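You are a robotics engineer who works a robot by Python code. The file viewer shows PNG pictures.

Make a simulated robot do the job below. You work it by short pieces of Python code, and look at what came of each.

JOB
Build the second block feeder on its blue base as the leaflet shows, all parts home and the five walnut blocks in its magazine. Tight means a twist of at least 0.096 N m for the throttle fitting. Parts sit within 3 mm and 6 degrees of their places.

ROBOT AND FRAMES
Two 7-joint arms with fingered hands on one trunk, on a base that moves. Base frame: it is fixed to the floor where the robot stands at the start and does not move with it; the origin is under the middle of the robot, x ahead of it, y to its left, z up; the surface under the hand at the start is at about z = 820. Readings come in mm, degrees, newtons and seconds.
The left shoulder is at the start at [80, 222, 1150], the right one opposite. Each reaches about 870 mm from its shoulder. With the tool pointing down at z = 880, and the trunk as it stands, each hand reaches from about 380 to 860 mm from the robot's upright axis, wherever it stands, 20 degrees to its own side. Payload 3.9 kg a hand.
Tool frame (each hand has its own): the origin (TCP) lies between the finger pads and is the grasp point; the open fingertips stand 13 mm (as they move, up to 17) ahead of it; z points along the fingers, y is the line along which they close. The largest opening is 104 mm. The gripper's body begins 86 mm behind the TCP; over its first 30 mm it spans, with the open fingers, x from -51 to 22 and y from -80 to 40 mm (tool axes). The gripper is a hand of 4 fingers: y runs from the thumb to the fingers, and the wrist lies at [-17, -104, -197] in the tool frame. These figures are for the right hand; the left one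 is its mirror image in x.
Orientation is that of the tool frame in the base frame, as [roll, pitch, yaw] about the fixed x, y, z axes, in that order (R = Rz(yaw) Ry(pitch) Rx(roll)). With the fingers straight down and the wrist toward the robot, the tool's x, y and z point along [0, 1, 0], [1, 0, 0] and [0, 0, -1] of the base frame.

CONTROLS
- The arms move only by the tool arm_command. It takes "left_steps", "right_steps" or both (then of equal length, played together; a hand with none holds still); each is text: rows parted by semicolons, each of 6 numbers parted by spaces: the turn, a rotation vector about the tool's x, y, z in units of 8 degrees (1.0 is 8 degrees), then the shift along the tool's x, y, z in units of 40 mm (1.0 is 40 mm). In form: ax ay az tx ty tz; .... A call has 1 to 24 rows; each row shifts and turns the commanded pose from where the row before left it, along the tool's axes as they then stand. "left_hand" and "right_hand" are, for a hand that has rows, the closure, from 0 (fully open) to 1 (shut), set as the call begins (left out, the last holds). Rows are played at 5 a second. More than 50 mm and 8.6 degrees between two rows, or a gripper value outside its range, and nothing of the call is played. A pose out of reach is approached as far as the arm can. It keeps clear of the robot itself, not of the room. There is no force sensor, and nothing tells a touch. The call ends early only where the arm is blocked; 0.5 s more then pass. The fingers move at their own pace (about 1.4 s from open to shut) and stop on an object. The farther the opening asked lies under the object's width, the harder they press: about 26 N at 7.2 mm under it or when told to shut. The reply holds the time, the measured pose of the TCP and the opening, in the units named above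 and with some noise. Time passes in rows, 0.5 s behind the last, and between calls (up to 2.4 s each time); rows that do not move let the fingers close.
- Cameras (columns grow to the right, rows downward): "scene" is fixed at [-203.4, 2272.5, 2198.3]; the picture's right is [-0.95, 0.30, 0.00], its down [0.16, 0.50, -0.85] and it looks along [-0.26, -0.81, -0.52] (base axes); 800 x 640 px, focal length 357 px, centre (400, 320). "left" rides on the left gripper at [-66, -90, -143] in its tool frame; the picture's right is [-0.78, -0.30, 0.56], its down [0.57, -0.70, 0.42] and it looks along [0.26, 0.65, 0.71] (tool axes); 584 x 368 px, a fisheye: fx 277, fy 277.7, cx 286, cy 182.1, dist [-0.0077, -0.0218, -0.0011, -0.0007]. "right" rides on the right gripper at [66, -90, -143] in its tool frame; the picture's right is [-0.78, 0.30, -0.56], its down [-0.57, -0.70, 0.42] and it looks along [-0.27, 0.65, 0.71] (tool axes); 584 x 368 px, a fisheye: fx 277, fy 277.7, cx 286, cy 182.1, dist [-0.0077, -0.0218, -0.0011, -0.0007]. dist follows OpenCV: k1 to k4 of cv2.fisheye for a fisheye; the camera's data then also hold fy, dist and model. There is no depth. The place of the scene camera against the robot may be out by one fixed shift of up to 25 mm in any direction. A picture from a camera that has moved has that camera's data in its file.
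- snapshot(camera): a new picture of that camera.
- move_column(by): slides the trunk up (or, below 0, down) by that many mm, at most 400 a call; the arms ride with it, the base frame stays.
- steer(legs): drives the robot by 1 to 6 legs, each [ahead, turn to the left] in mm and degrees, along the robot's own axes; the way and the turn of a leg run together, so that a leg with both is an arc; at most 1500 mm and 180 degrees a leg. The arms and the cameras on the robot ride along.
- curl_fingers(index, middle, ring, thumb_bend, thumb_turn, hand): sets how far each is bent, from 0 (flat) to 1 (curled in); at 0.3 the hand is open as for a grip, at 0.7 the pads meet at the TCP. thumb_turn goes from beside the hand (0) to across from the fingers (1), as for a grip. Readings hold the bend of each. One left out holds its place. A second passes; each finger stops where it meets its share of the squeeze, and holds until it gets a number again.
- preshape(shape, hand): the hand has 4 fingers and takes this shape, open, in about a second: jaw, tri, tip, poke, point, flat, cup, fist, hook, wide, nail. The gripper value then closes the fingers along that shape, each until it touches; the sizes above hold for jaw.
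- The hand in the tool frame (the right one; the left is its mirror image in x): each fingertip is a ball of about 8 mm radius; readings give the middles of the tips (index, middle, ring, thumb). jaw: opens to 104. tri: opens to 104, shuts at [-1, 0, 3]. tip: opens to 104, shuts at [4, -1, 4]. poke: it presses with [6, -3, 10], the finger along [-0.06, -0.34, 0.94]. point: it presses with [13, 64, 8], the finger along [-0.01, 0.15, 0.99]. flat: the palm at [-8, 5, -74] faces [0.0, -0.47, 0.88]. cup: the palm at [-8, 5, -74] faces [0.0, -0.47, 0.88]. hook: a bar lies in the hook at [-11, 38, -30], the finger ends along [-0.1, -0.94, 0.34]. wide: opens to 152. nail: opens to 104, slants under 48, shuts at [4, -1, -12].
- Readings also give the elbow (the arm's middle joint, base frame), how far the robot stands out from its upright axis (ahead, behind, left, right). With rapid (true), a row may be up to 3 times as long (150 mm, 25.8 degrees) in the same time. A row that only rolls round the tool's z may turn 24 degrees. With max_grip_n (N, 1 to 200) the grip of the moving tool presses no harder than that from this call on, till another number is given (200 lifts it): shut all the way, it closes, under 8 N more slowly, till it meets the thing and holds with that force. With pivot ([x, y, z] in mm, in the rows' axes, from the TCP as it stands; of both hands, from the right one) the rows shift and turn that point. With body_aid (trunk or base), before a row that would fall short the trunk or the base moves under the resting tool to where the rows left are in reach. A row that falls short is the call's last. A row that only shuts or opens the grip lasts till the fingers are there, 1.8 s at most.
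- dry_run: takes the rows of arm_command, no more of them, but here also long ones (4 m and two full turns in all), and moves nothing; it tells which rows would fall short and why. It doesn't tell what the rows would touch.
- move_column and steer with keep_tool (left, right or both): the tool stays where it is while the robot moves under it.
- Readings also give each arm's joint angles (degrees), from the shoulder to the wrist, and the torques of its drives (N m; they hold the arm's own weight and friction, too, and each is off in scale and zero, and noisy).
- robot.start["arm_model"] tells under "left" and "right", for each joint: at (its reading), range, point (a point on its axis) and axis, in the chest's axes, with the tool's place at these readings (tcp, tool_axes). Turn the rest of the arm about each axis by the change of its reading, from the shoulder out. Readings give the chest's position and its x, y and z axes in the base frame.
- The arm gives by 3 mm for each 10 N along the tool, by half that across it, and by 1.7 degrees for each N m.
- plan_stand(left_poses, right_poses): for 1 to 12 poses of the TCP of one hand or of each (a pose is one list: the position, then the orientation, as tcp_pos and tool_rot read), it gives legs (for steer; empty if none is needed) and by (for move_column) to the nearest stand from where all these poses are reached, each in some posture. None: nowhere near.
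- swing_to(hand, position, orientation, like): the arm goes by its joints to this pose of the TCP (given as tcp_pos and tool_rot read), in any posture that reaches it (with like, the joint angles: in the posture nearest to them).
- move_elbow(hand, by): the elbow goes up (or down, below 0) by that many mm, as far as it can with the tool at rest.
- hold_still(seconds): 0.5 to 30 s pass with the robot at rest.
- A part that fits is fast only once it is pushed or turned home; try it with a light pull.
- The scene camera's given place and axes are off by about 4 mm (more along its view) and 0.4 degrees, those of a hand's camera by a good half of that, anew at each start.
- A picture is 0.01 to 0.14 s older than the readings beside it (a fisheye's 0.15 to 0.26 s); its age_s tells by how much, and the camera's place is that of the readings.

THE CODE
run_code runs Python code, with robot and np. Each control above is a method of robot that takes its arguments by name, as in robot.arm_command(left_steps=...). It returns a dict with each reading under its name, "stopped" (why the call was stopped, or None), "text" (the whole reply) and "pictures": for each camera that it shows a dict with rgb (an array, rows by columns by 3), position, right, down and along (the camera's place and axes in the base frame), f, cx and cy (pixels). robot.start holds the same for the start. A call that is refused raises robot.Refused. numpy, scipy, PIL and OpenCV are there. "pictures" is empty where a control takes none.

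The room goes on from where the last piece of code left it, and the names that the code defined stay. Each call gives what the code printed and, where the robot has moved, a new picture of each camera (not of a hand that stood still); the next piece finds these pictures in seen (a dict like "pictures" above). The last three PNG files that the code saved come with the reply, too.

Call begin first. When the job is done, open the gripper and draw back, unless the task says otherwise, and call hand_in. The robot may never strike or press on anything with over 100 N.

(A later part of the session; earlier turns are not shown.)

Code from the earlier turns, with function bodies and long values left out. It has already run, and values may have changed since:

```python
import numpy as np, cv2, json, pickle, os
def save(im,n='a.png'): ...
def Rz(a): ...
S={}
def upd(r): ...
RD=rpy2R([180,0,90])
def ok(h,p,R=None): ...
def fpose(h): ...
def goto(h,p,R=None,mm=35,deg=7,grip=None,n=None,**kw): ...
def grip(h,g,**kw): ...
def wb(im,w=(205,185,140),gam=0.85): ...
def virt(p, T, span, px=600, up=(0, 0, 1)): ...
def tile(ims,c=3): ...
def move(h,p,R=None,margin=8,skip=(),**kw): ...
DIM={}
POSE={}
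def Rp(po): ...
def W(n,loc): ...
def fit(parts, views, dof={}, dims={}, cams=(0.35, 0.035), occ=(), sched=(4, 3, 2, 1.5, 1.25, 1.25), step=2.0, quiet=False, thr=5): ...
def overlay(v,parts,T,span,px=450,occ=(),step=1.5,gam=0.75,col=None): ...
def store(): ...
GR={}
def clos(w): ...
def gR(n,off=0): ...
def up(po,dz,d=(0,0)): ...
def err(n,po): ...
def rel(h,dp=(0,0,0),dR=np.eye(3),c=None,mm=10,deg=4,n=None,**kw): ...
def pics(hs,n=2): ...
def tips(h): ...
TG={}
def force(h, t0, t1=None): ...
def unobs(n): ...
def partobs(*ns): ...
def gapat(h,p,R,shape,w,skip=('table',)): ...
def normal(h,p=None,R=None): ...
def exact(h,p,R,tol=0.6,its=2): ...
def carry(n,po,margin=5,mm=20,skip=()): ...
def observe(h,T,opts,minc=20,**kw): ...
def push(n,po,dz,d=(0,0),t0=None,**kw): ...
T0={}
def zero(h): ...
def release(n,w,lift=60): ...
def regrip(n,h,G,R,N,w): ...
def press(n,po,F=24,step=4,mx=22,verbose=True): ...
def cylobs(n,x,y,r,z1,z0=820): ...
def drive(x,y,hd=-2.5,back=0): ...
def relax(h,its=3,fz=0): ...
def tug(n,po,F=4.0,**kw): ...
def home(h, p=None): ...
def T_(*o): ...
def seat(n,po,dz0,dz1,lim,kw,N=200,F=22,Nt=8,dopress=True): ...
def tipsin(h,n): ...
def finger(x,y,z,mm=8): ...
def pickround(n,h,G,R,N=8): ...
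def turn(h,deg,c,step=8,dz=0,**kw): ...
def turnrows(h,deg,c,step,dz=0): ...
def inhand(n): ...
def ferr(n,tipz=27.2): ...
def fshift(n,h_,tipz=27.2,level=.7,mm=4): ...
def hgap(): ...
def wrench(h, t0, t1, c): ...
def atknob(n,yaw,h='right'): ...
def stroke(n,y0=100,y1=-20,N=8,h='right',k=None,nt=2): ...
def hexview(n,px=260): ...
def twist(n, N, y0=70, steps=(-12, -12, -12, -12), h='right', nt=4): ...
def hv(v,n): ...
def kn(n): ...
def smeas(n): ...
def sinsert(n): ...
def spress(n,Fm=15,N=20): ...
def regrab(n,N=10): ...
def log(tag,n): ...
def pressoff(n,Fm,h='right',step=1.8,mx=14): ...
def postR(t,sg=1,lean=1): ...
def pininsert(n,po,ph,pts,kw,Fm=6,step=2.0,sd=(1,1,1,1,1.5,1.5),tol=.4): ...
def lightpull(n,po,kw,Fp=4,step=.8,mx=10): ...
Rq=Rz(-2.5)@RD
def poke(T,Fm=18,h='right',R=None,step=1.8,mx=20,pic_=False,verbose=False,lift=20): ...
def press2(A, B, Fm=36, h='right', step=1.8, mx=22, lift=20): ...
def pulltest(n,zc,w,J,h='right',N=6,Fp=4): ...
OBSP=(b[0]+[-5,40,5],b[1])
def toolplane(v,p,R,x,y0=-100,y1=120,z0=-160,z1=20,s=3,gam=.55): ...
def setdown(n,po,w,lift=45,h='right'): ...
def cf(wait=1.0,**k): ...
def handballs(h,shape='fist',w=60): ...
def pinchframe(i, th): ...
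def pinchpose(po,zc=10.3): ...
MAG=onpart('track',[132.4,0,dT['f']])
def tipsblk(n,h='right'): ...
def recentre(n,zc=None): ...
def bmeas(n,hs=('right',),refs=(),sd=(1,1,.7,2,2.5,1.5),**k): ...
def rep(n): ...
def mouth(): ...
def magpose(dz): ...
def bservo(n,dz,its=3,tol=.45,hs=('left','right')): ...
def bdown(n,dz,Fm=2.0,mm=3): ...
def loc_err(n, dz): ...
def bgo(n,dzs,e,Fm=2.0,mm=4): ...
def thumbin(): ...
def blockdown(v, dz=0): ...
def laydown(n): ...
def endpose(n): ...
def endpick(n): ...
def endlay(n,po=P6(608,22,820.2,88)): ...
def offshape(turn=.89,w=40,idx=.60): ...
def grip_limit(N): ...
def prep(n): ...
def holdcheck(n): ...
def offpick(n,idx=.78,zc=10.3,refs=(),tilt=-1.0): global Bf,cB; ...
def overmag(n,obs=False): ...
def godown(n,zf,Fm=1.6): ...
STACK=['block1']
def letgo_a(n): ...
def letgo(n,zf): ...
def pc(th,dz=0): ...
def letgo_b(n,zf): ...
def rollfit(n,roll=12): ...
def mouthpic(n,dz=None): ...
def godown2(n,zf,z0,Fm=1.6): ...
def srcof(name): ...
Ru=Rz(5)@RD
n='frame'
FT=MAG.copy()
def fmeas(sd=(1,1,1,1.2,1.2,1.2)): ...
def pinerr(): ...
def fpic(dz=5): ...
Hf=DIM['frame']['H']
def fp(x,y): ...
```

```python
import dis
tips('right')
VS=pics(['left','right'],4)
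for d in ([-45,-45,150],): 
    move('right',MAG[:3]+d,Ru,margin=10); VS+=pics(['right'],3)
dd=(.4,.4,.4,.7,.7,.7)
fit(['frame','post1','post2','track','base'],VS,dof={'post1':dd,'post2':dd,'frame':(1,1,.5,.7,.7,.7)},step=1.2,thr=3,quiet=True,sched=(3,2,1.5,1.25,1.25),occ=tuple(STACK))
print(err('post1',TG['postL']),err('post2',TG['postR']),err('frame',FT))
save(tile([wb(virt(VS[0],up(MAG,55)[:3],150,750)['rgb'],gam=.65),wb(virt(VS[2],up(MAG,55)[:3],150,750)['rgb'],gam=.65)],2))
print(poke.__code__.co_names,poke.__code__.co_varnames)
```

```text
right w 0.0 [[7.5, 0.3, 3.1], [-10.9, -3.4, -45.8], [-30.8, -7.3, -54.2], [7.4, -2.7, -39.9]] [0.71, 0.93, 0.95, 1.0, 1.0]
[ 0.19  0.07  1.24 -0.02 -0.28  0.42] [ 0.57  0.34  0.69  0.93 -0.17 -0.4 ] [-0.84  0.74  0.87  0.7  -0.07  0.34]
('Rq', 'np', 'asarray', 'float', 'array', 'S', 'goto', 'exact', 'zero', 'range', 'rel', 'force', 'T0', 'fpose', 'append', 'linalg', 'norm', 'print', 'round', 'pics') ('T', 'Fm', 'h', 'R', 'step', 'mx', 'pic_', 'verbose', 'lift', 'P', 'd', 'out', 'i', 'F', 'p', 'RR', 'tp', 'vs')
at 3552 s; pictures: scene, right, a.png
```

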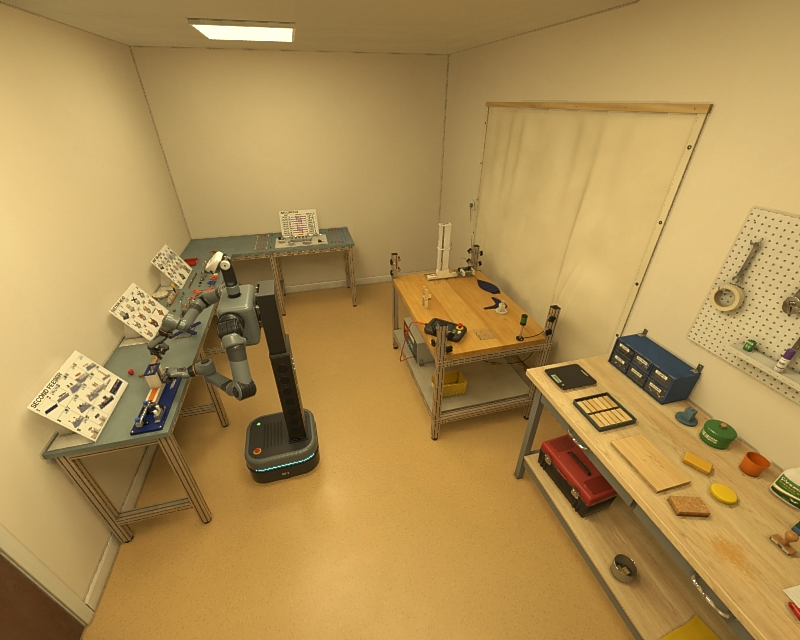

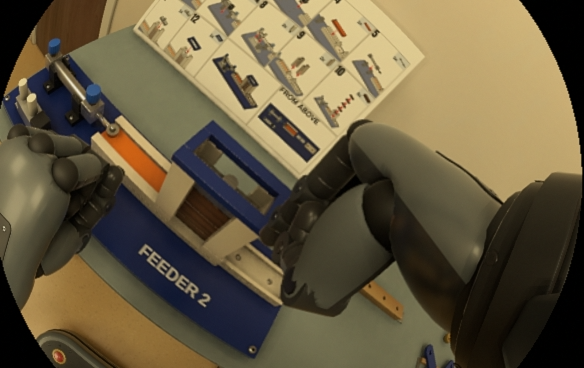

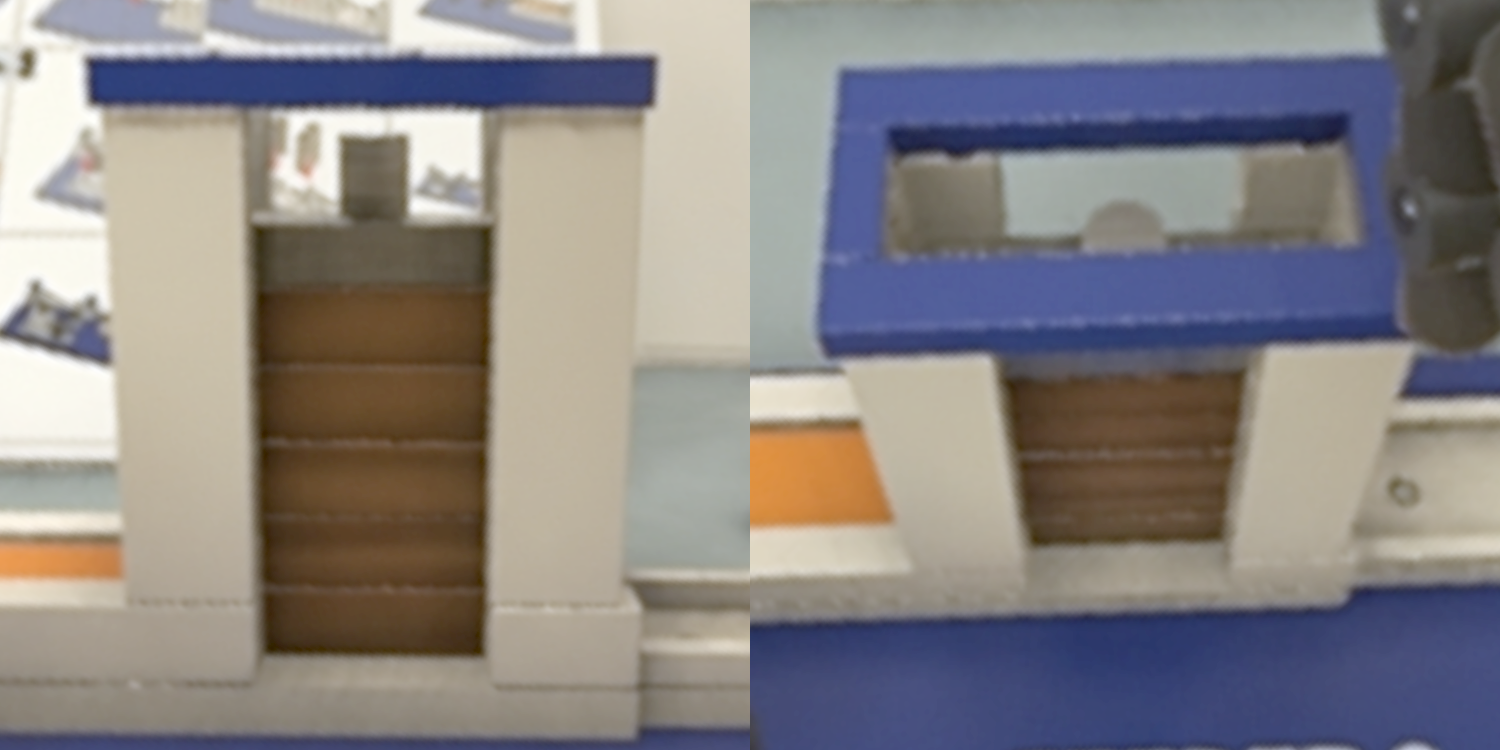

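```python
move('right',MAG[:3]+[0,0,150],Rq,margin=8)
for x,y in ((-42,0),(-34,18),(34,-18),(34,18),(-34,-18)):
    poke(fp(x,y),24,R=Rq,lift=18)
move('right',MAG[:3]+[-45,-45,150],Ru,margin=8)
VS=pics(['left','right'],4)
fit(['frame','post1','post2','track','base'],VS,dof={'post1':dd,'post2':dd,'frame':(1,1,.5,.7,.7,.7)},step=1.2,thr=3,quiet=True,sched=(3,2,1.5,1.25,1.25),occ=tuple(STACK))
print(err('post1',TG['postL']),err('post2',TG['postR']),err('frame',FT))
save(tile([wb(virt(VS[0],up(MAG,55)[:3],150,750)['rgb'],gam=.65),wb(virt(VS[1],up(MAG,55)[:3],150,750)['rgb'],gam=.65)],2))
```

```text
poke 18.0 [ 8.23 -1.15 24.93] [ 1.62  1.43 11.3 ] 
poke 18.0 [ 1.72 -1.07 25.45] [0.42 0.41 8.98] 
poke 18.0 [ 1.64 -3.16 25.42] [-0.18  1.09 10.22] 
poke 18.0 [ 0.11 -3.35 26.4 ] [-0.35 -0.39  9.38] 
poke 12.6 [1.79 0.58 8.34] [-8.86  0.71 10.87] 
[ 0.34  0.27  1.45 -0.28 -0.13  0.67] [ 0.68  0.9   0.6   0.81 -0.24 -0.58] [-0.39  1.14  0.76  0.6  -0.09 -0.12]
at 3611 s; pictures: scene, a.png
```

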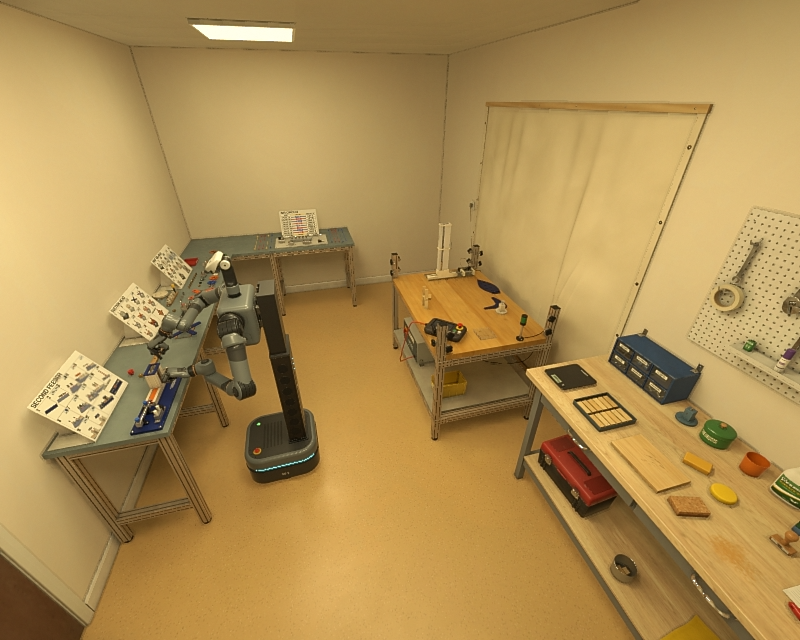

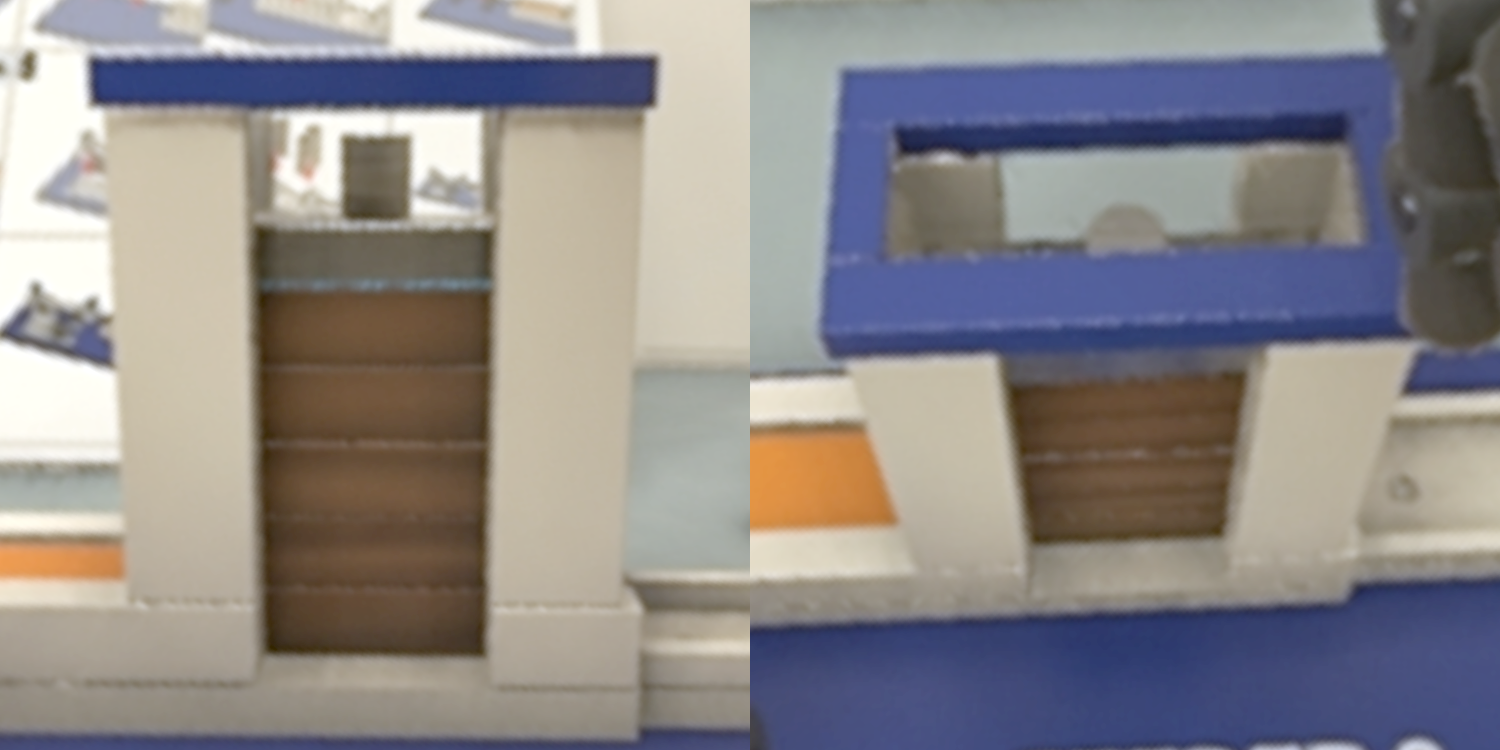

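```python
move('right',MAG[:3]+[0,0,150],Rq,margin=8); tips('right')
poke(fp(-41,-10),25,R=Rq,lift=30)
move('right',MAG[:3]+[-5,-10,170],Rq,margin=8)
upd(robot.preshape(shape='tri',hand='right')); grip('right',clos(70),max_grip_n=200); upd(robot.hold_still(seconds=3)); tips('right')
vs=fmeas(); print(err('frame',FT)); POSE['frame'][4:]=FT[4:]; partobs('frame')
Rf=gR('frame',0); G=W('frame',[0,0,3.6])-Rf@[-.3,-1.3,3.5]; print(G,gapat('right',G,Rf,'tri',70,skip=('table',)))
goto('right',G+[0,0,25],Rf,mm=12); exact('right',G+[0,0,12],Rf); goto('right',G,Rf,mm=4); exact('right',G,Rf)
print(tipsblk('frame').ravel()); save(tile(fpic(0),3))
```

```text
right w 0.0 [[7.5, 1.2, 2.8], [-10.9, -3.4, -45.8], [-30.8, -7.3, -54.2], [7.2, -2.7, -40.5]] [0.71, 0.93, 0.95, 1.0, 1.0]
poke 18.0 [ 2.82 -0.32 26.92] [-1.63  0.99  8.89] 
right w 70.6 [[11.1, 42.6, 4.5], [-10.9, 41.9, 3.6], [-30.8, -7.3, -54.2], [-0.1, -43.3, 3.3]] [0.43, 0.43, 0.95, 0.43, 0.99]
[-0.56  0.54  0.82  0.64 -0.12 -0.35]
[639.98 450.54 959.41] (7.0, 'frame#0')
[-11.   43.4   3.4   0.3 -42.5   4.4]
at 3636 s; pictures: scene, right, a.png
```

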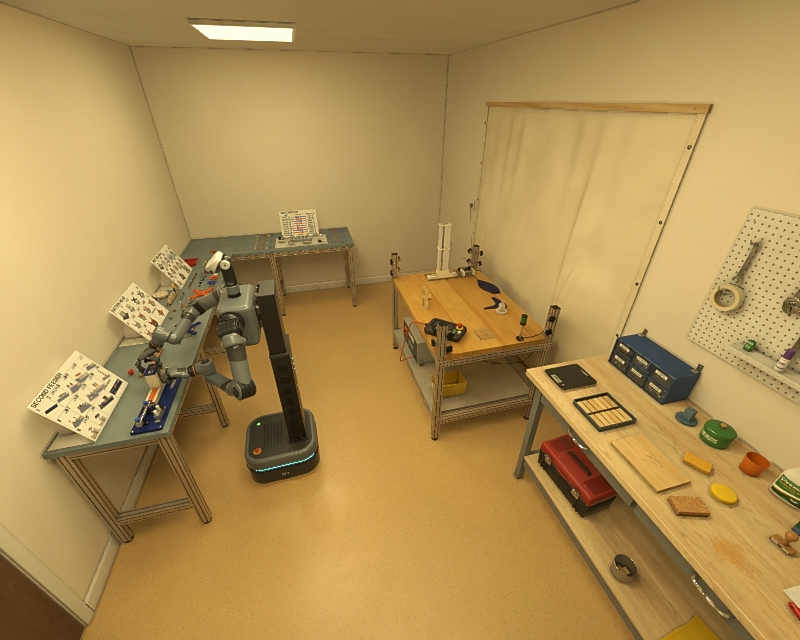

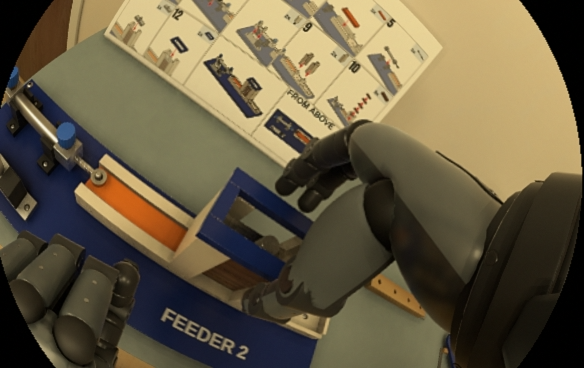

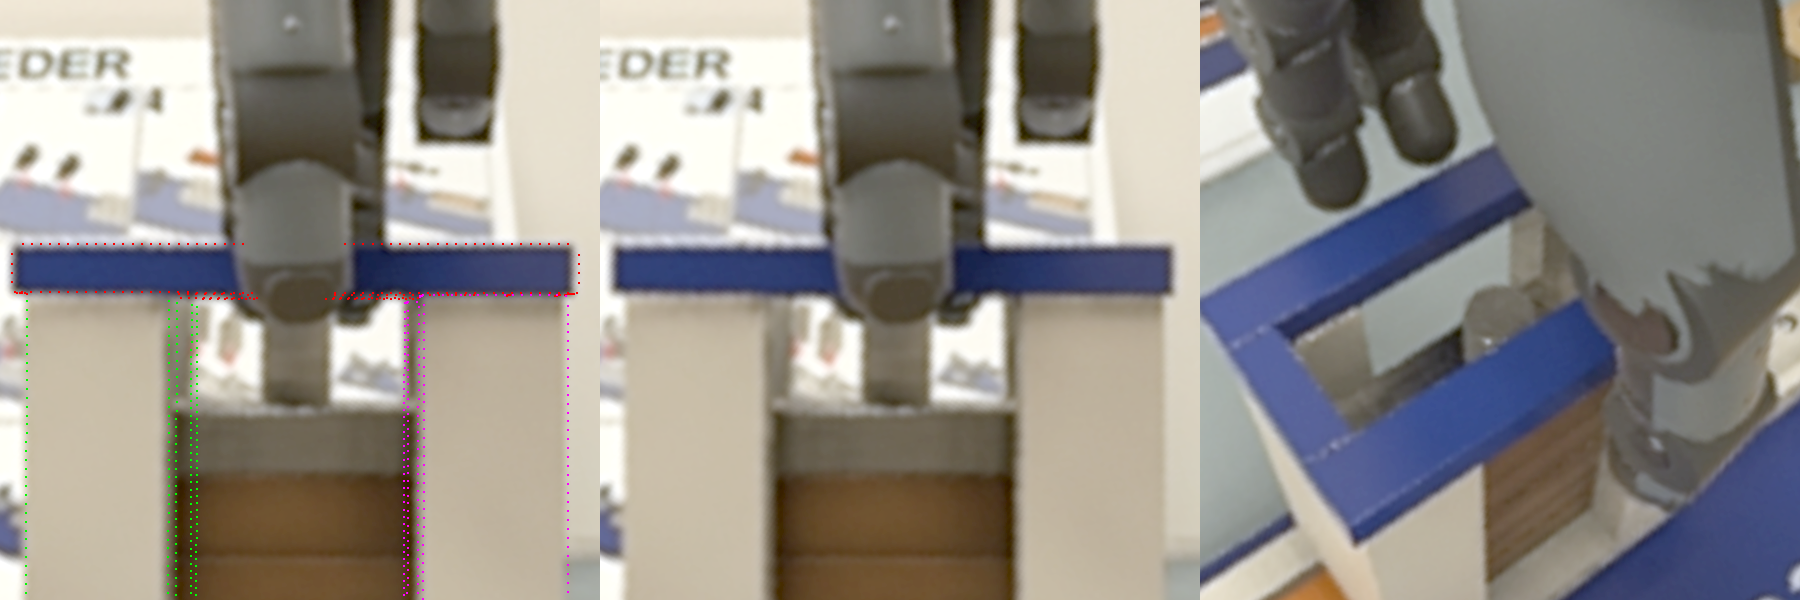

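```python
def frontpic(px=600):
    v=pics(['left'],3)[0]; return wb(virt(v,up(MAG,60)[:3],135,px)['rgb'],gam=.65)
grip('right',1.0,max_grip_n=7); upd(robot.hold_still(seconds=1.5)); tips('right'); zero('right'); ims=[frontpic()]
z0=fpose('right')[0][2]
for k in range(4):
    rel('right',[0,0,.8],mm=.8); F=force('right',T0['right']); print(k,(fpose('right')[0][2]-z0).round(2),F)
    if k in (1,3) or F[2]<-3.5: ims.append(frontpic())
    if F[2]<-3.5: break
rel('right',[0,0,-.8*(k+1)],mm=.8); print(force('right',T0['right']))
save(tile(ims,3))
```

```text
right w 49.1 [[10.0, 32.1, 3.4], [-10.9, 31.5, 4.7], [-30.2, -5.0, -63.3], [0.3, -34.7, 3.0]] [0.52, 0.52, 1.0, 0.51, 1.0]
0 0.77 [ 0.26  0.31 -0.42]
1 1.94 [ 0.61  0.47 -0.83]
2 1.58 [ 0.96  0.52 -1.25]
3 2.78 [ 0.7   0.04 -0.57]
[ 0.84 -0.08  0.3 ]
at 3644 s; pictures: scene, right, a.png
```

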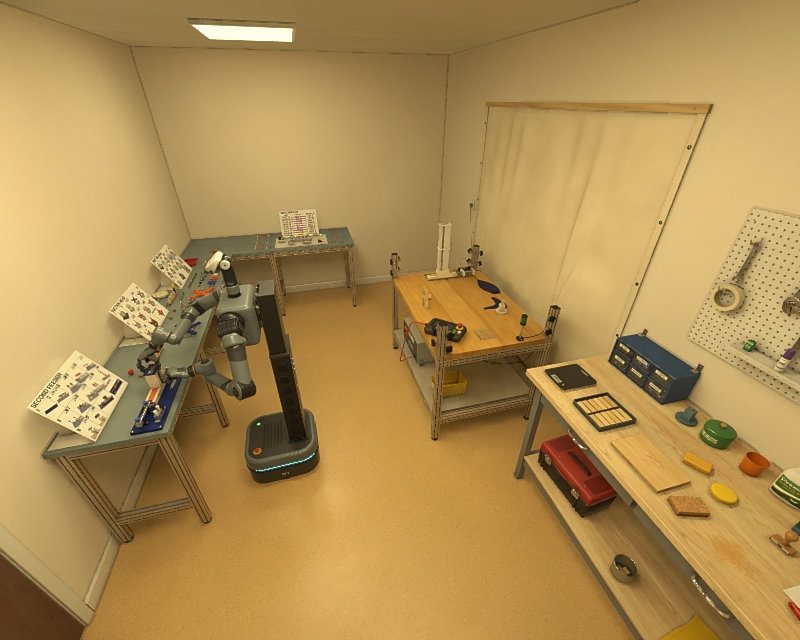

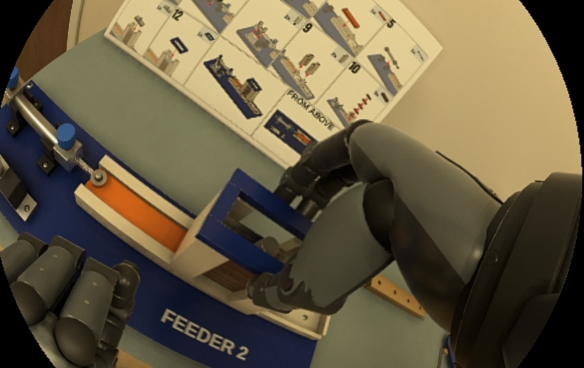

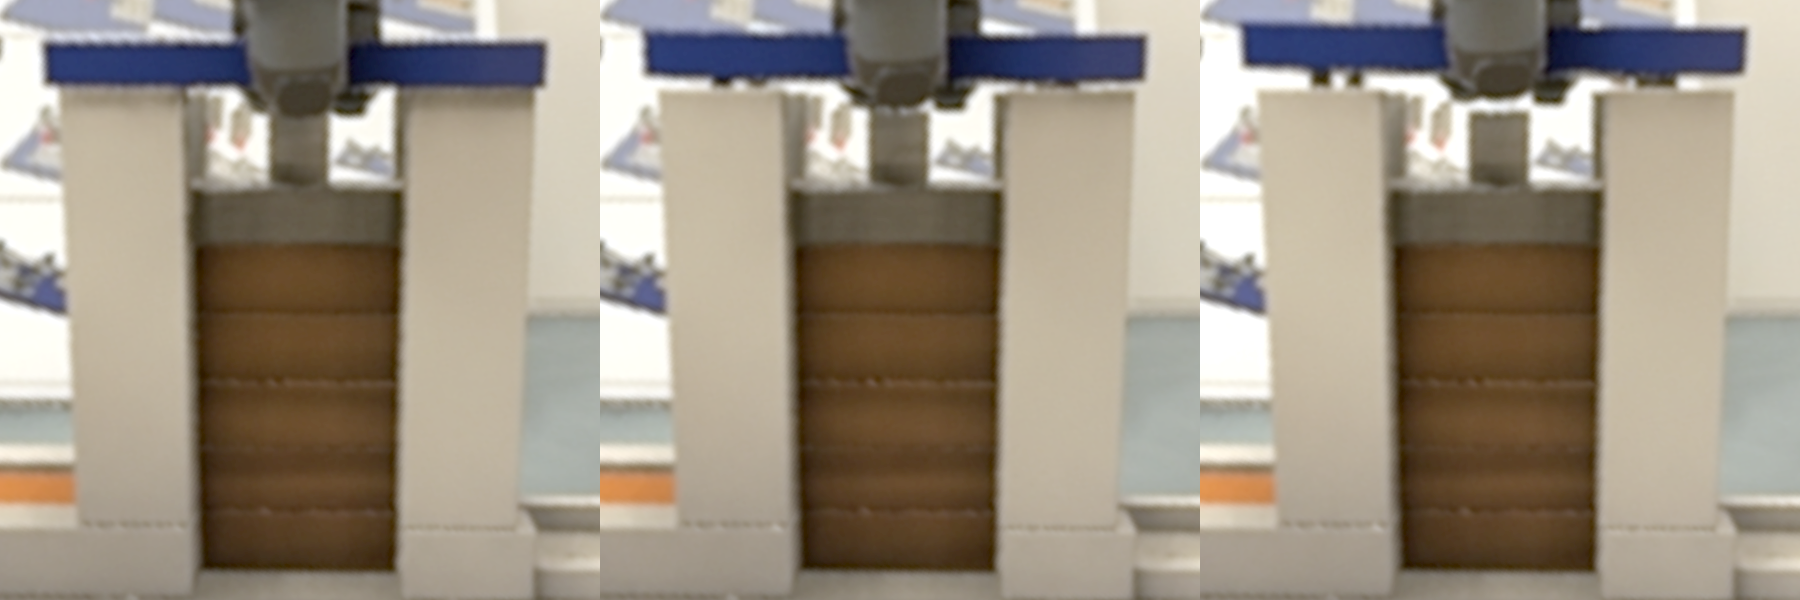

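```python
rel('right',[0,0,-1.5],mm=1); print(force('right',T0['right']))
grip('right',clos(70)); upd(robot.hold_still(seconds=1.2)); rel('right',[0,0,15],mm=4); rel('right',[0,0,45],mm=10)
v=pics(['left'],2)[0]; print([k for k in v]); print(v['position'],FT[:3],fpose('left')[0])
```

```text
[ 0.04 -0.61  2.12]
['position', 'right', 'down', 'along', 'f', 'cx', 'cy', 'fy', 'dist', 'model', 'age_s', 'rgb', 'hand', 'tcp', 'R', 'q', 'tips', 'chest', 'shape', 'held', 'balls', 'cam00', 'mask', 'obs', 'cam0', 'H0', 'nleaf']
[420.14 455.26 947.93] [638.1  449.77 951.5 ] [574.33 544.73 920.89]
at 3651 s; pictures: scene, right
```

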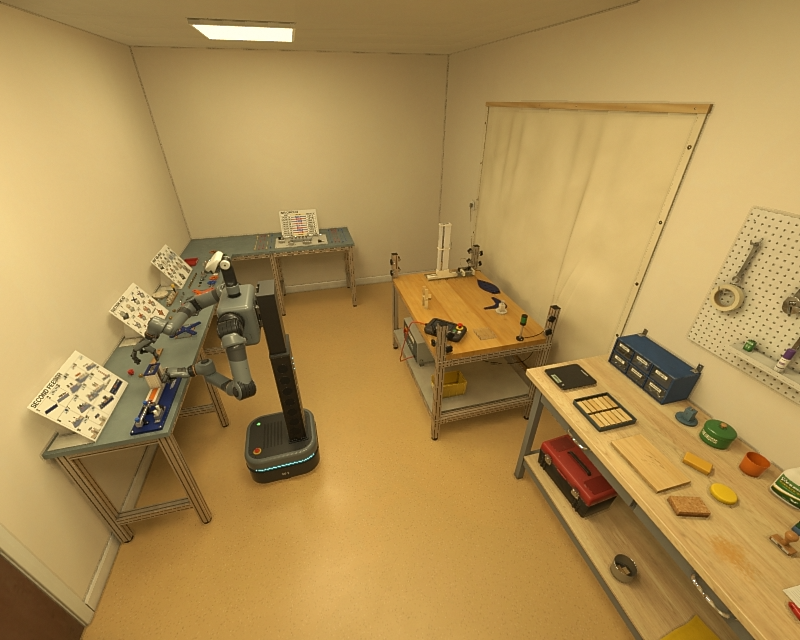

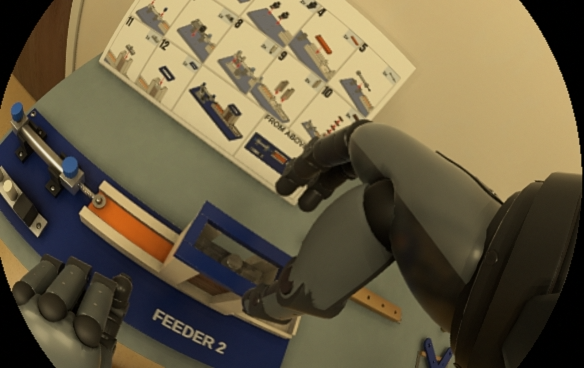

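```python
pL,RL=fpose('left'); print(gapat('left',pL+[35,0,2],RL,'fist',0),ok('left',pL+[35,0,2],RL))
rel('right',[0,-60,40],mm=15)
assert gapat('left',pL+[35,0,2],RL,'fist',0)[0]>15
ims=[]
for dz in (0,2,4,6):
    goto('left',pL+[35,0,dz],RL,mm=8); upd(robot.hold_still(seconds=.5)); v=pics(['left'],4)[0]; print(v['position'])
    im=wb(virt(v,FT[:3]+[-25,0,0],105,1400)['rgb'],gam=.8); im=np.asarray(im); ims.append(im[560:820])
save(np.vstack(ims))
```

```text
(23.9, 'post1#0') True
[455.47 456.9  948.24]
[456.23 456.   949.35]
[456.45 454.69 952.03]
[455.73 455.66 954.13]
at 3659 s; pictures: scene, right, left, a.png
```

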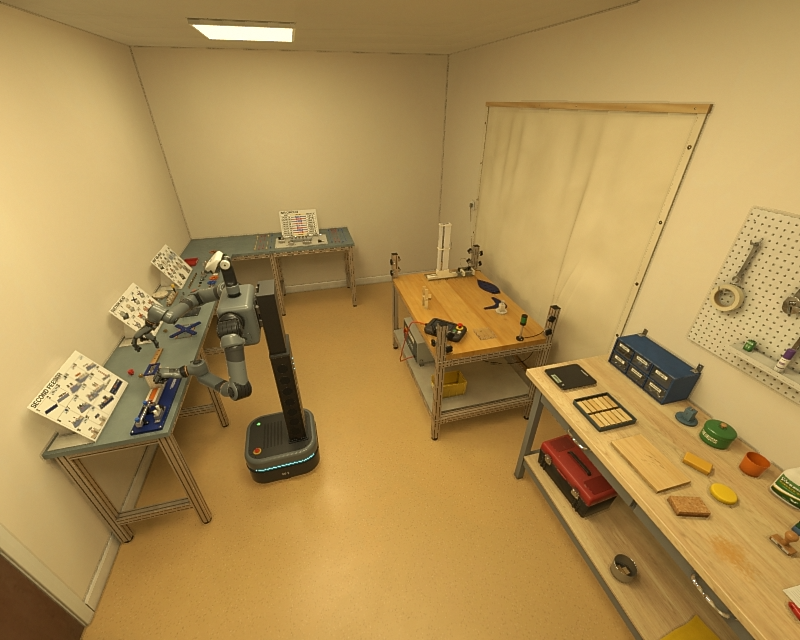

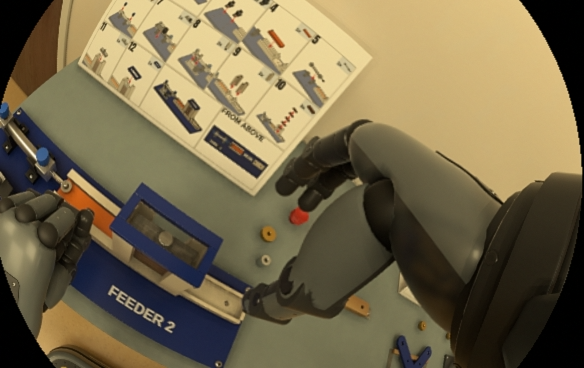

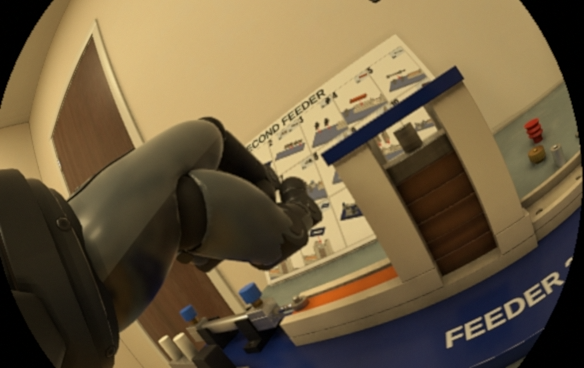

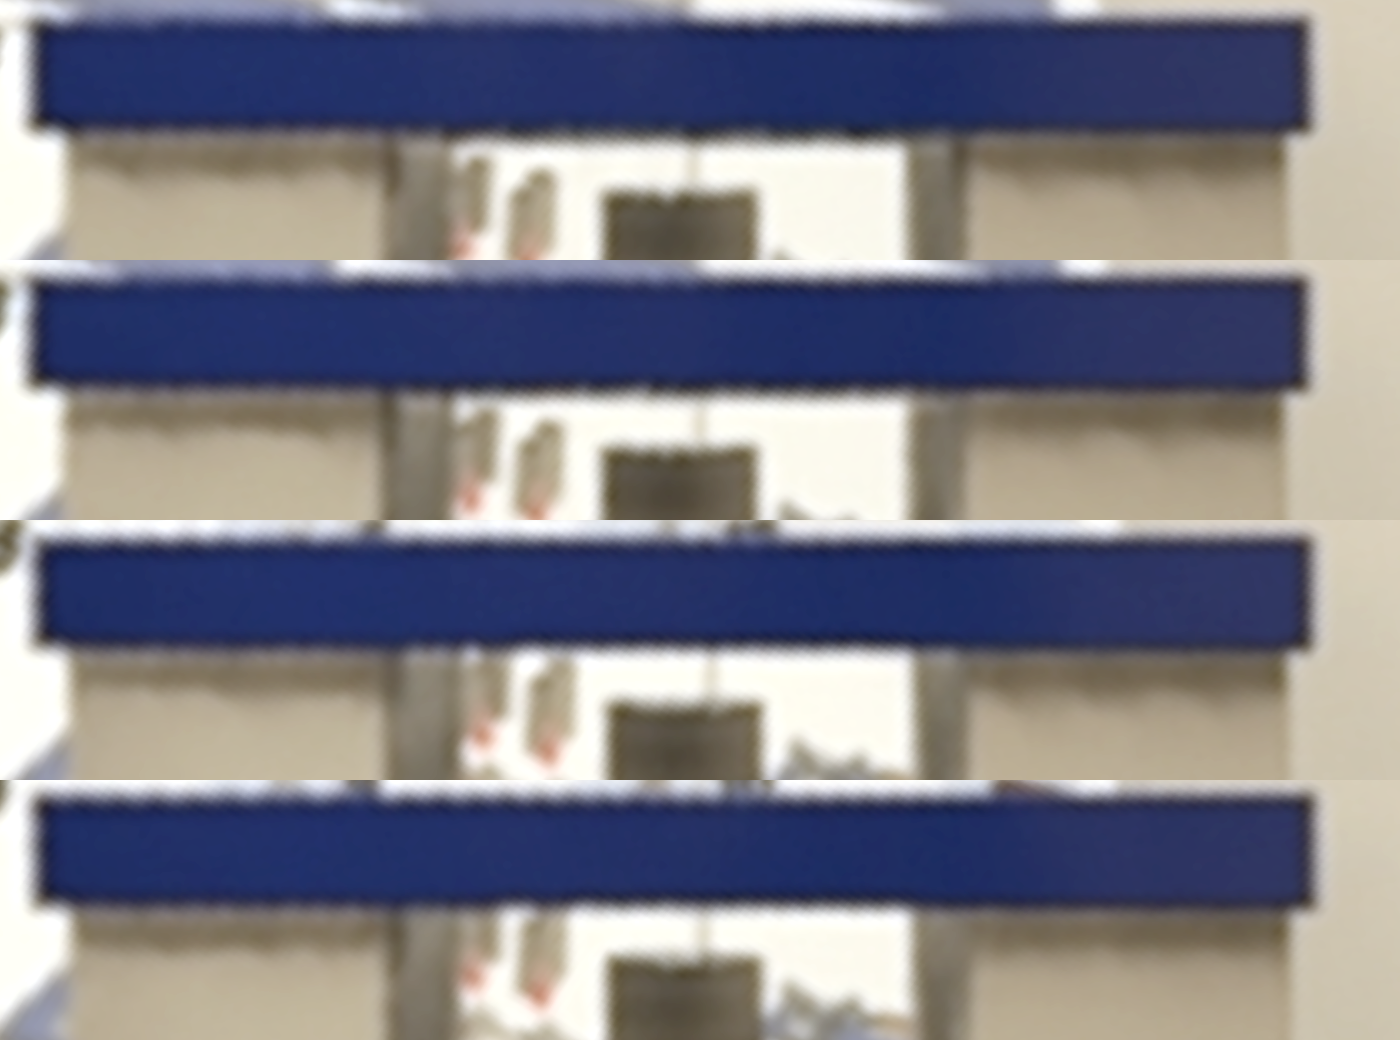

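```python
goto('left',pL+[-10,0,10],RL,mm=12); move('left',OBSP[0]+[-20,60,140],OBSP[1])
print({k:np.round(v,1).tolist() for k,v in POSE.items()}); print({k:np.round(v,1).tolist() if np.ndim(v) else v for k,v in TG.items()}); print(hgap())
```

```text
{'base': [617.0, 541.6, 835.3, -92.5, 0.1, -0.0], 'track': [643.7, 582.6, 836.3, -92.3, -0.1, 0.1], 'valve': [584.3, 738.4, 835.8, -92.6, 0.2, -0.3], 'tray': [634.7, 385.3, 836.8, -92.3, 0.0, 0.4], 'frame': [638.7, 450.3, 952.3, -92.7, -0.1, 0.1], 'weight': [637.8, 450.1, 920.6, -92.1, 0.3, 0.2], 'block1': [637.7, 450.7, 846.6, -92.2, 0.3, -0.2], 'rack': [729.5, 135.7, 819.8, -92.5, 0.0, 0.0], 'fit1': [646.3, 637.0, 896.4, 0.0, -0.5, -0.8], 'fit2': [652.1, 752.8, 896.3, 0.0, -0.0, 0.3], 'sil1': [581.9, 686.9, 894.1, 0.0, -2.2, -0.9], 'sil2': [583.4, 720.7, 894.0, 0.0, -1.9, -2.2], 'clip2': [647.6, 658.4, 836.1, -92.9, 0.4, 0.2], 'block5': [638.1, 450.5, 876.1, -92.1, 0.7, 0.1], 'cup1': [943.7, -569.1, 847.3, 0.0, 0.0, 0.0], 'cup2': [941.1, -629.4, 847.1, 0.0, 0.0, 0.0], 'post1': [640.0, 483.8, 863.4, -91.7, -0.4, -0.0], 'slide': [643.7, 594.0, 846.9, -92.5, 0.1, 0.3], 'cyl': [649.5, 695.0, 863.6, -92.7, 1.6, 0.0], 'clip1': [650.7, 731.3, 836.2, 86.5, -0.5, 0.0], 'block2': [637.9, 450.3, 906.1, -92.3, 0.7, 0.0], 'block3': [638.5, 450.2, 891.1, -92.3, 0.0, 0.1], 'block4': [638.4, 450.6, 861.5, -92.4, 1.7, 0.1], 'post2': [636.1, 417.0, 862.4, 87.1, 0.9, -0.4]}
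{'track': [644.0, 582.5, 835.4, -92.5, 0.1, -0.0], 'tray': [635.3, 384.7, 836.0, -92.5, 0.1, -0.0], 'clip2': [647.2, 658.6, 836.2, -92.5, 0.1, -0.0], 'clip1': [650.6, 731.4, 836.2, 87.5, -0.1, 0.0], 'cyl': [649.3, 695.0, 863.4, -92.6, 0.7, 0.1], 'slide': [644.1, 593.4, 846.2, -92.4, -0.1, -0.0], 'valve': [584.0, 739.4, 836.0, -92.5, 0.1, -0.0], 'postL': [639.7, 484.2, 861.9, -92.3, -0.1, 0.1], 'postR': [636.9, 416.3, 861.8, 87.7, 0.1, -0.1]}
133.2
at 3662 s; pictures: scene, left
```

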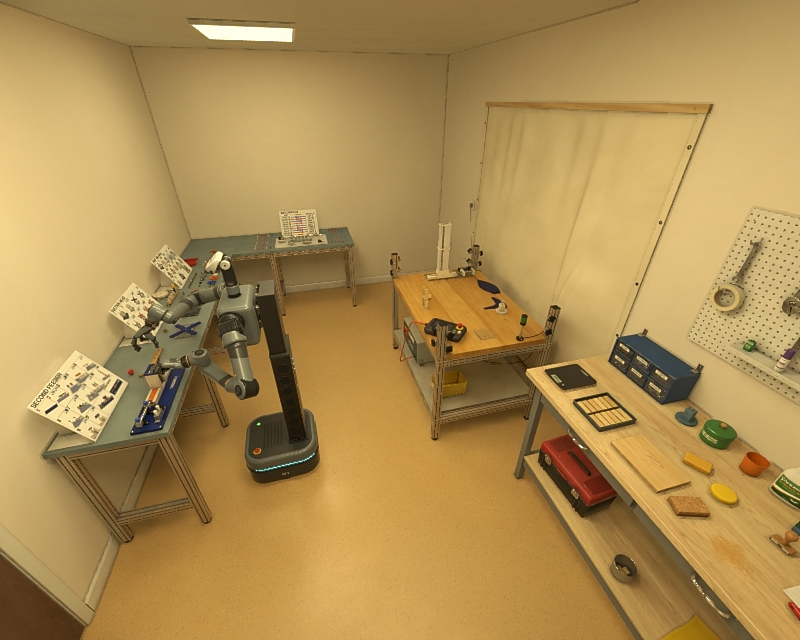

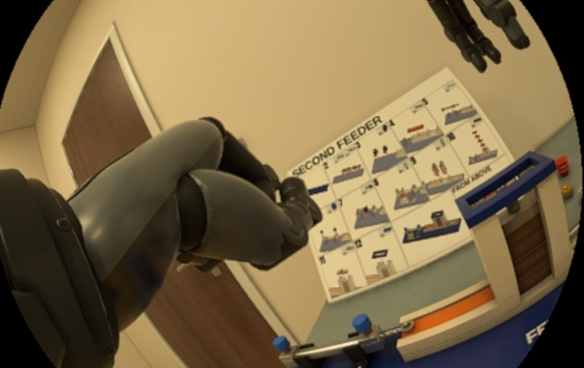

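```python
move('left',OBSP[0]+[-30,140,170],OBSP[1])
upd(robot.preshape(shape='poke',hand='right')); upd(robot.hold_still(seconds=3))
move('right',MAG[:3]+[0,0,165],Rq,margin=8); upd(robot.hold_still(seconds=3)); rel('right',[0,0,-3],mm=3); upd(robot.hold_still(seconds=2)); tips('right')
t=np.array(S['right_fingertips'][0]); print(t)
if t[1]>-3:
    for x in (42,-42): poke(fp(x,0),22,R=Rq,lift=25)
move('right',MAG[:3]+[-45,-70,160],Ru,margin=8)
RLd=Rz(-5)@RD
move('left',[600,760,990],RLd,margin=15)
VS=pics(['left','right'],3)
```

```text
right w 0.0 [[6.4, -13.8, -2.7], [-11.4, -2.8, -45.4], [-29.8, -7.1, -54.5], [17.6, -0.7, -34.3]] [0.76, 0.93, 0.95, 1.0, 0.85]
[  6.4 -13.8  -2.7]
at 3679 s; pictures: scene, right, left
```

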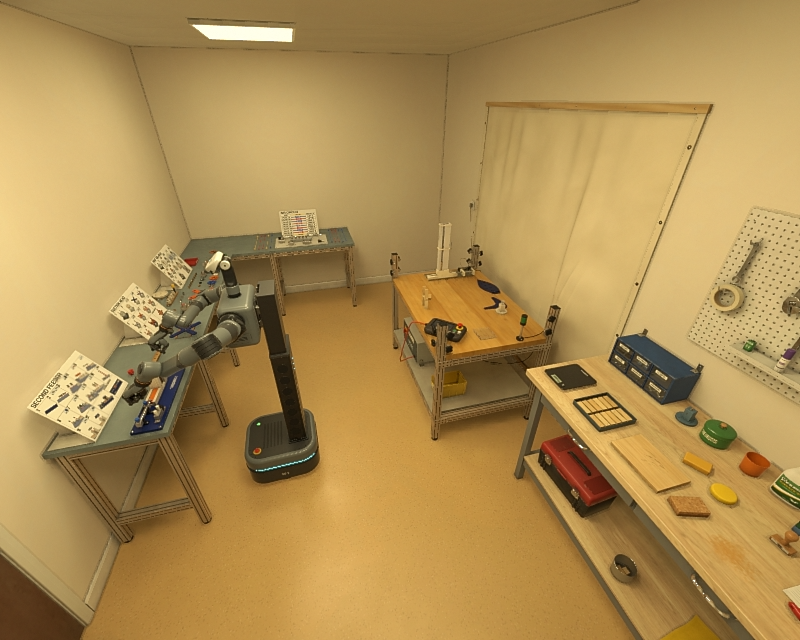

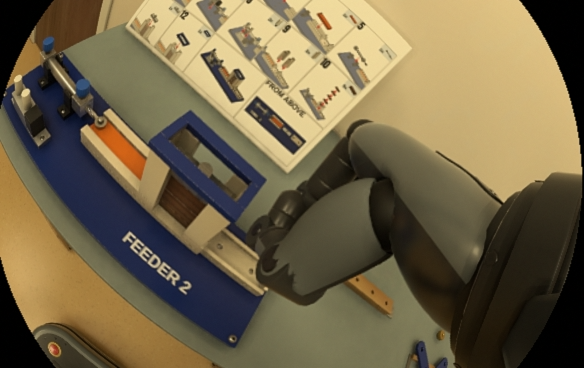

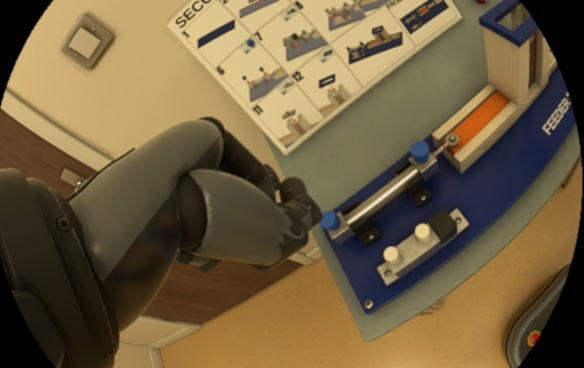

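```python
for p,yaw in (([640,700,985],-5),([560,720,960],-20)):
    if ok('left',p,Rz(yaw)@RD): move('left',p,Rz(yaw)@RD,margin=15); VS+=pics(['left'],3)
names=['base','track','tray','valve','clip1','clip2','cyl','slide','fit1','fit2','sil1','sil2','post1','post2','frame']
P0={k:POSE[k].copy() for k in names}
d6=(.7,.7,.7,.7,.7,.7); dr=(.7,.7,.7,0,.7,.7)
fit(names,VS,dof={'tray':d6,'valve':d6,'clip1':d6,'clip2':d6,'cyl':d6,'slide':d6,'fit1':dr,'fit2':dr,'sil1':dr,'sil2':dr,'frame':d6},step=1.2,thr=3,quiet=True,sched=(3,2,1.5,1.25,1.25),occ=tuple(STACK))
for k in names: print(k,(POSE[k]-P0[k]).round(1),err(k,TG[k]) if k in TG else '')
save(tile([overlay(v,names[1:],np.array([620,690,865.]),260,750,gam=.65) for v in (VS[0],VS[-1])],2))
```

```text
base [0. 0. 0. 0. 0. 0.] 
track [0. 0. 0. 0. 0. 0.] [-0.08 -0.3   0.94 -0.27  0.13  0.16]
tray [-0.  -0.3 -0.3  0.  -0.   0. ] [-0.24 -0.64  0.46 -0.14  0.46  0.23]
valve [-0.1  0.1  0.3  0.2  0.1  0.4] [0.9  0.29 0.06 0.13 0.19 0.04]
clip1 [ 0.1 -0.2  0.1  0.2 -0.  -0.1] [-0.27 -0.22  0.19 -0.42 -0.14 -0.82]
clip2 [-0.  -0.2  0.5 -0.4  0.5  0. ] [ 0.38  0.45  0.42  0.82  0.18 -0.77]
cyl [-0.2 -0.1 -0.1  0.  -0.1 -0. ] [ 0.08  0.02  0.09  0.78 -0.05 -0.03]
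slide [ 0.  -0.2 -0.2 -0.   0.2 -0.1] [-0.32 -0.4   0.44  0.35  0.17 -0.08]
fit1 [ 0.1 -0.2 -0.1  0.  -0.1 -0.3] 
fit2 [-0.3 -0.1 -0.1  0.   0.3 -0.5] 
sil1 [-0.1 -0.2 -0.3  0.   0.3  0.1] 
sil2 [-0.1 -0.1 -0.1  0.   1.4  1.4] 
post1 [0. 0. 0. 0. 0. 0.] 
post2 [0. 0. 0. 0. 0. 0.] 
frame [-0.4  0.2  0.1 -0.1  0.6  0.1]
at 3682 s; pictures: scene, left, a.png
```

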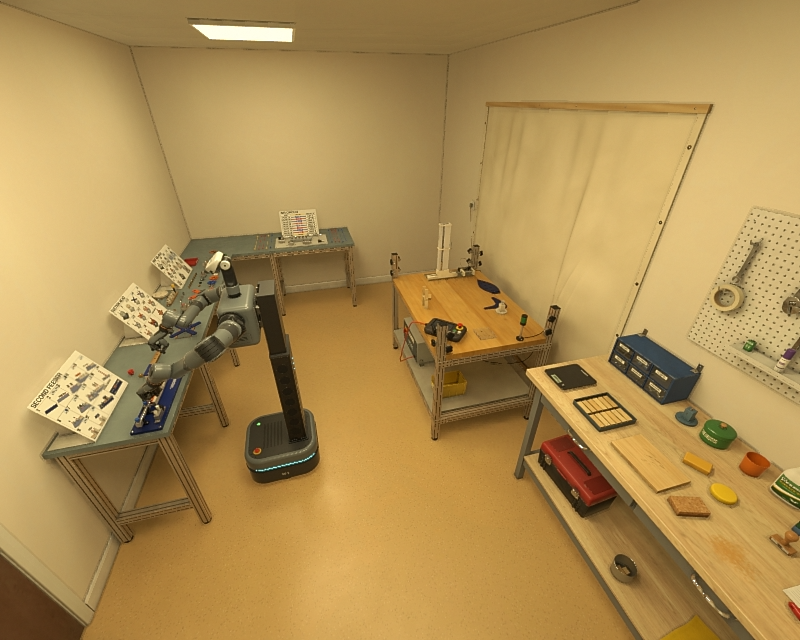

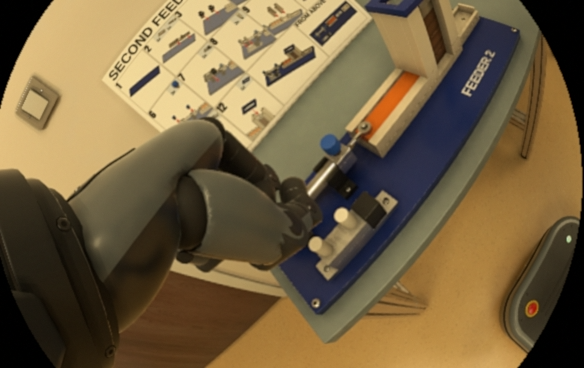

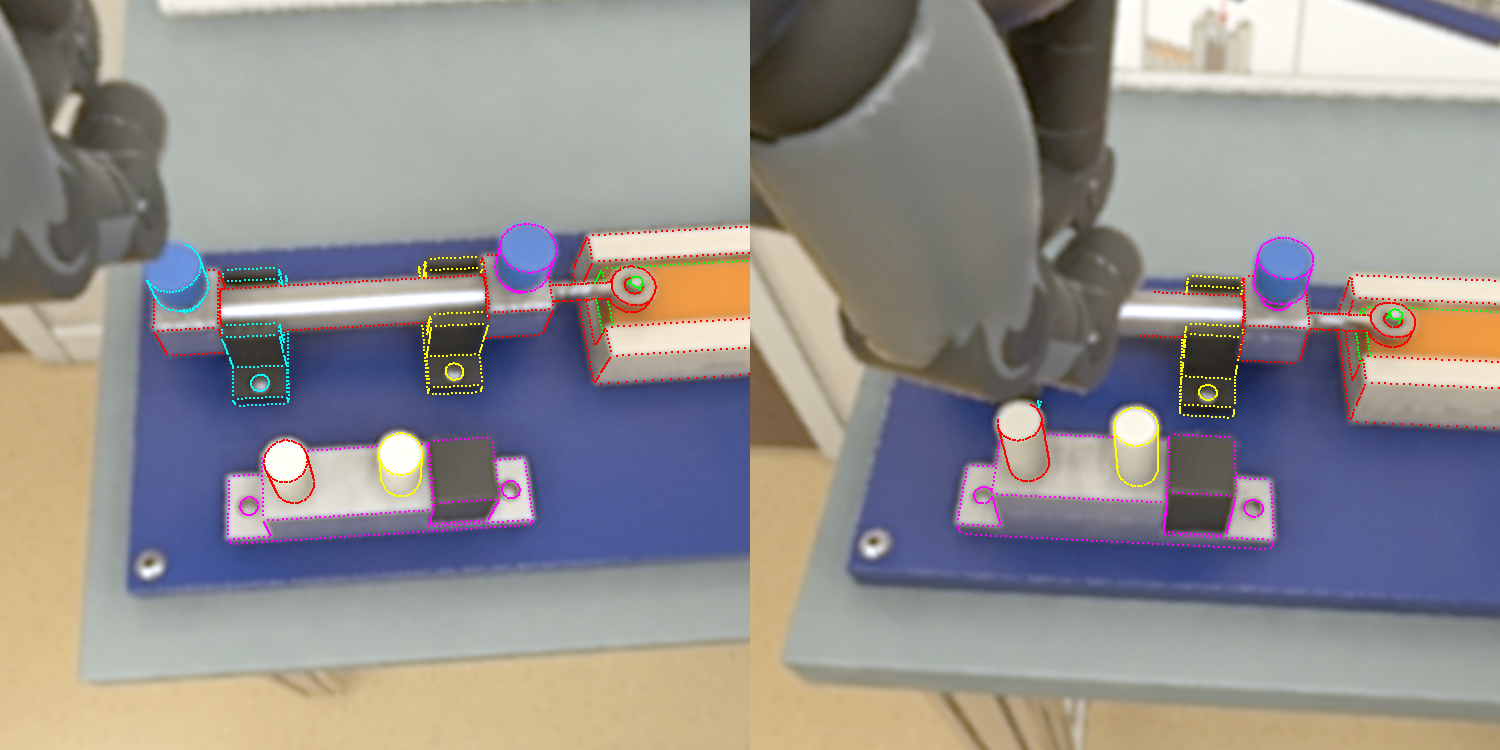

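```python
move('left',[520,760,1060],RLd,margin=15)
upd(robot.preshape(shape='tip',hand='right')); upd(robot.hold_still(seconds=2)); upd(robot.preshape(shape='poke',hand='right')); upd(robot.hold_still(seconds=3))
move('right',[735,400,1000],Ru,margin=12); tips('right')
v=pics(['right'],4)[0]
save(wb(virt(v,np.array([850,490,870.]),250,1200)['rgb'],gam=.9))
```

```text
DRY: left hand would fall short: row 3 (row 3: joint 1, 4 at its end (1 is at the shoulder); short by 20.0 mm and 3.0 degrees; another posture of the arm reaches the last pose; with body_aid the robot looks for a place from which the rows are in reach)
Traceback (most recent call last):
  File "code294", line 1, in <module>
    move('left',[520,760,1060],RLd,margin=15)
    ~~~~^^^^^^^^^^^^^^^^^^^^^^^^^^^^^^^^^^^^^
Exception: out of reach
at 3682 s; pictures: scene
```

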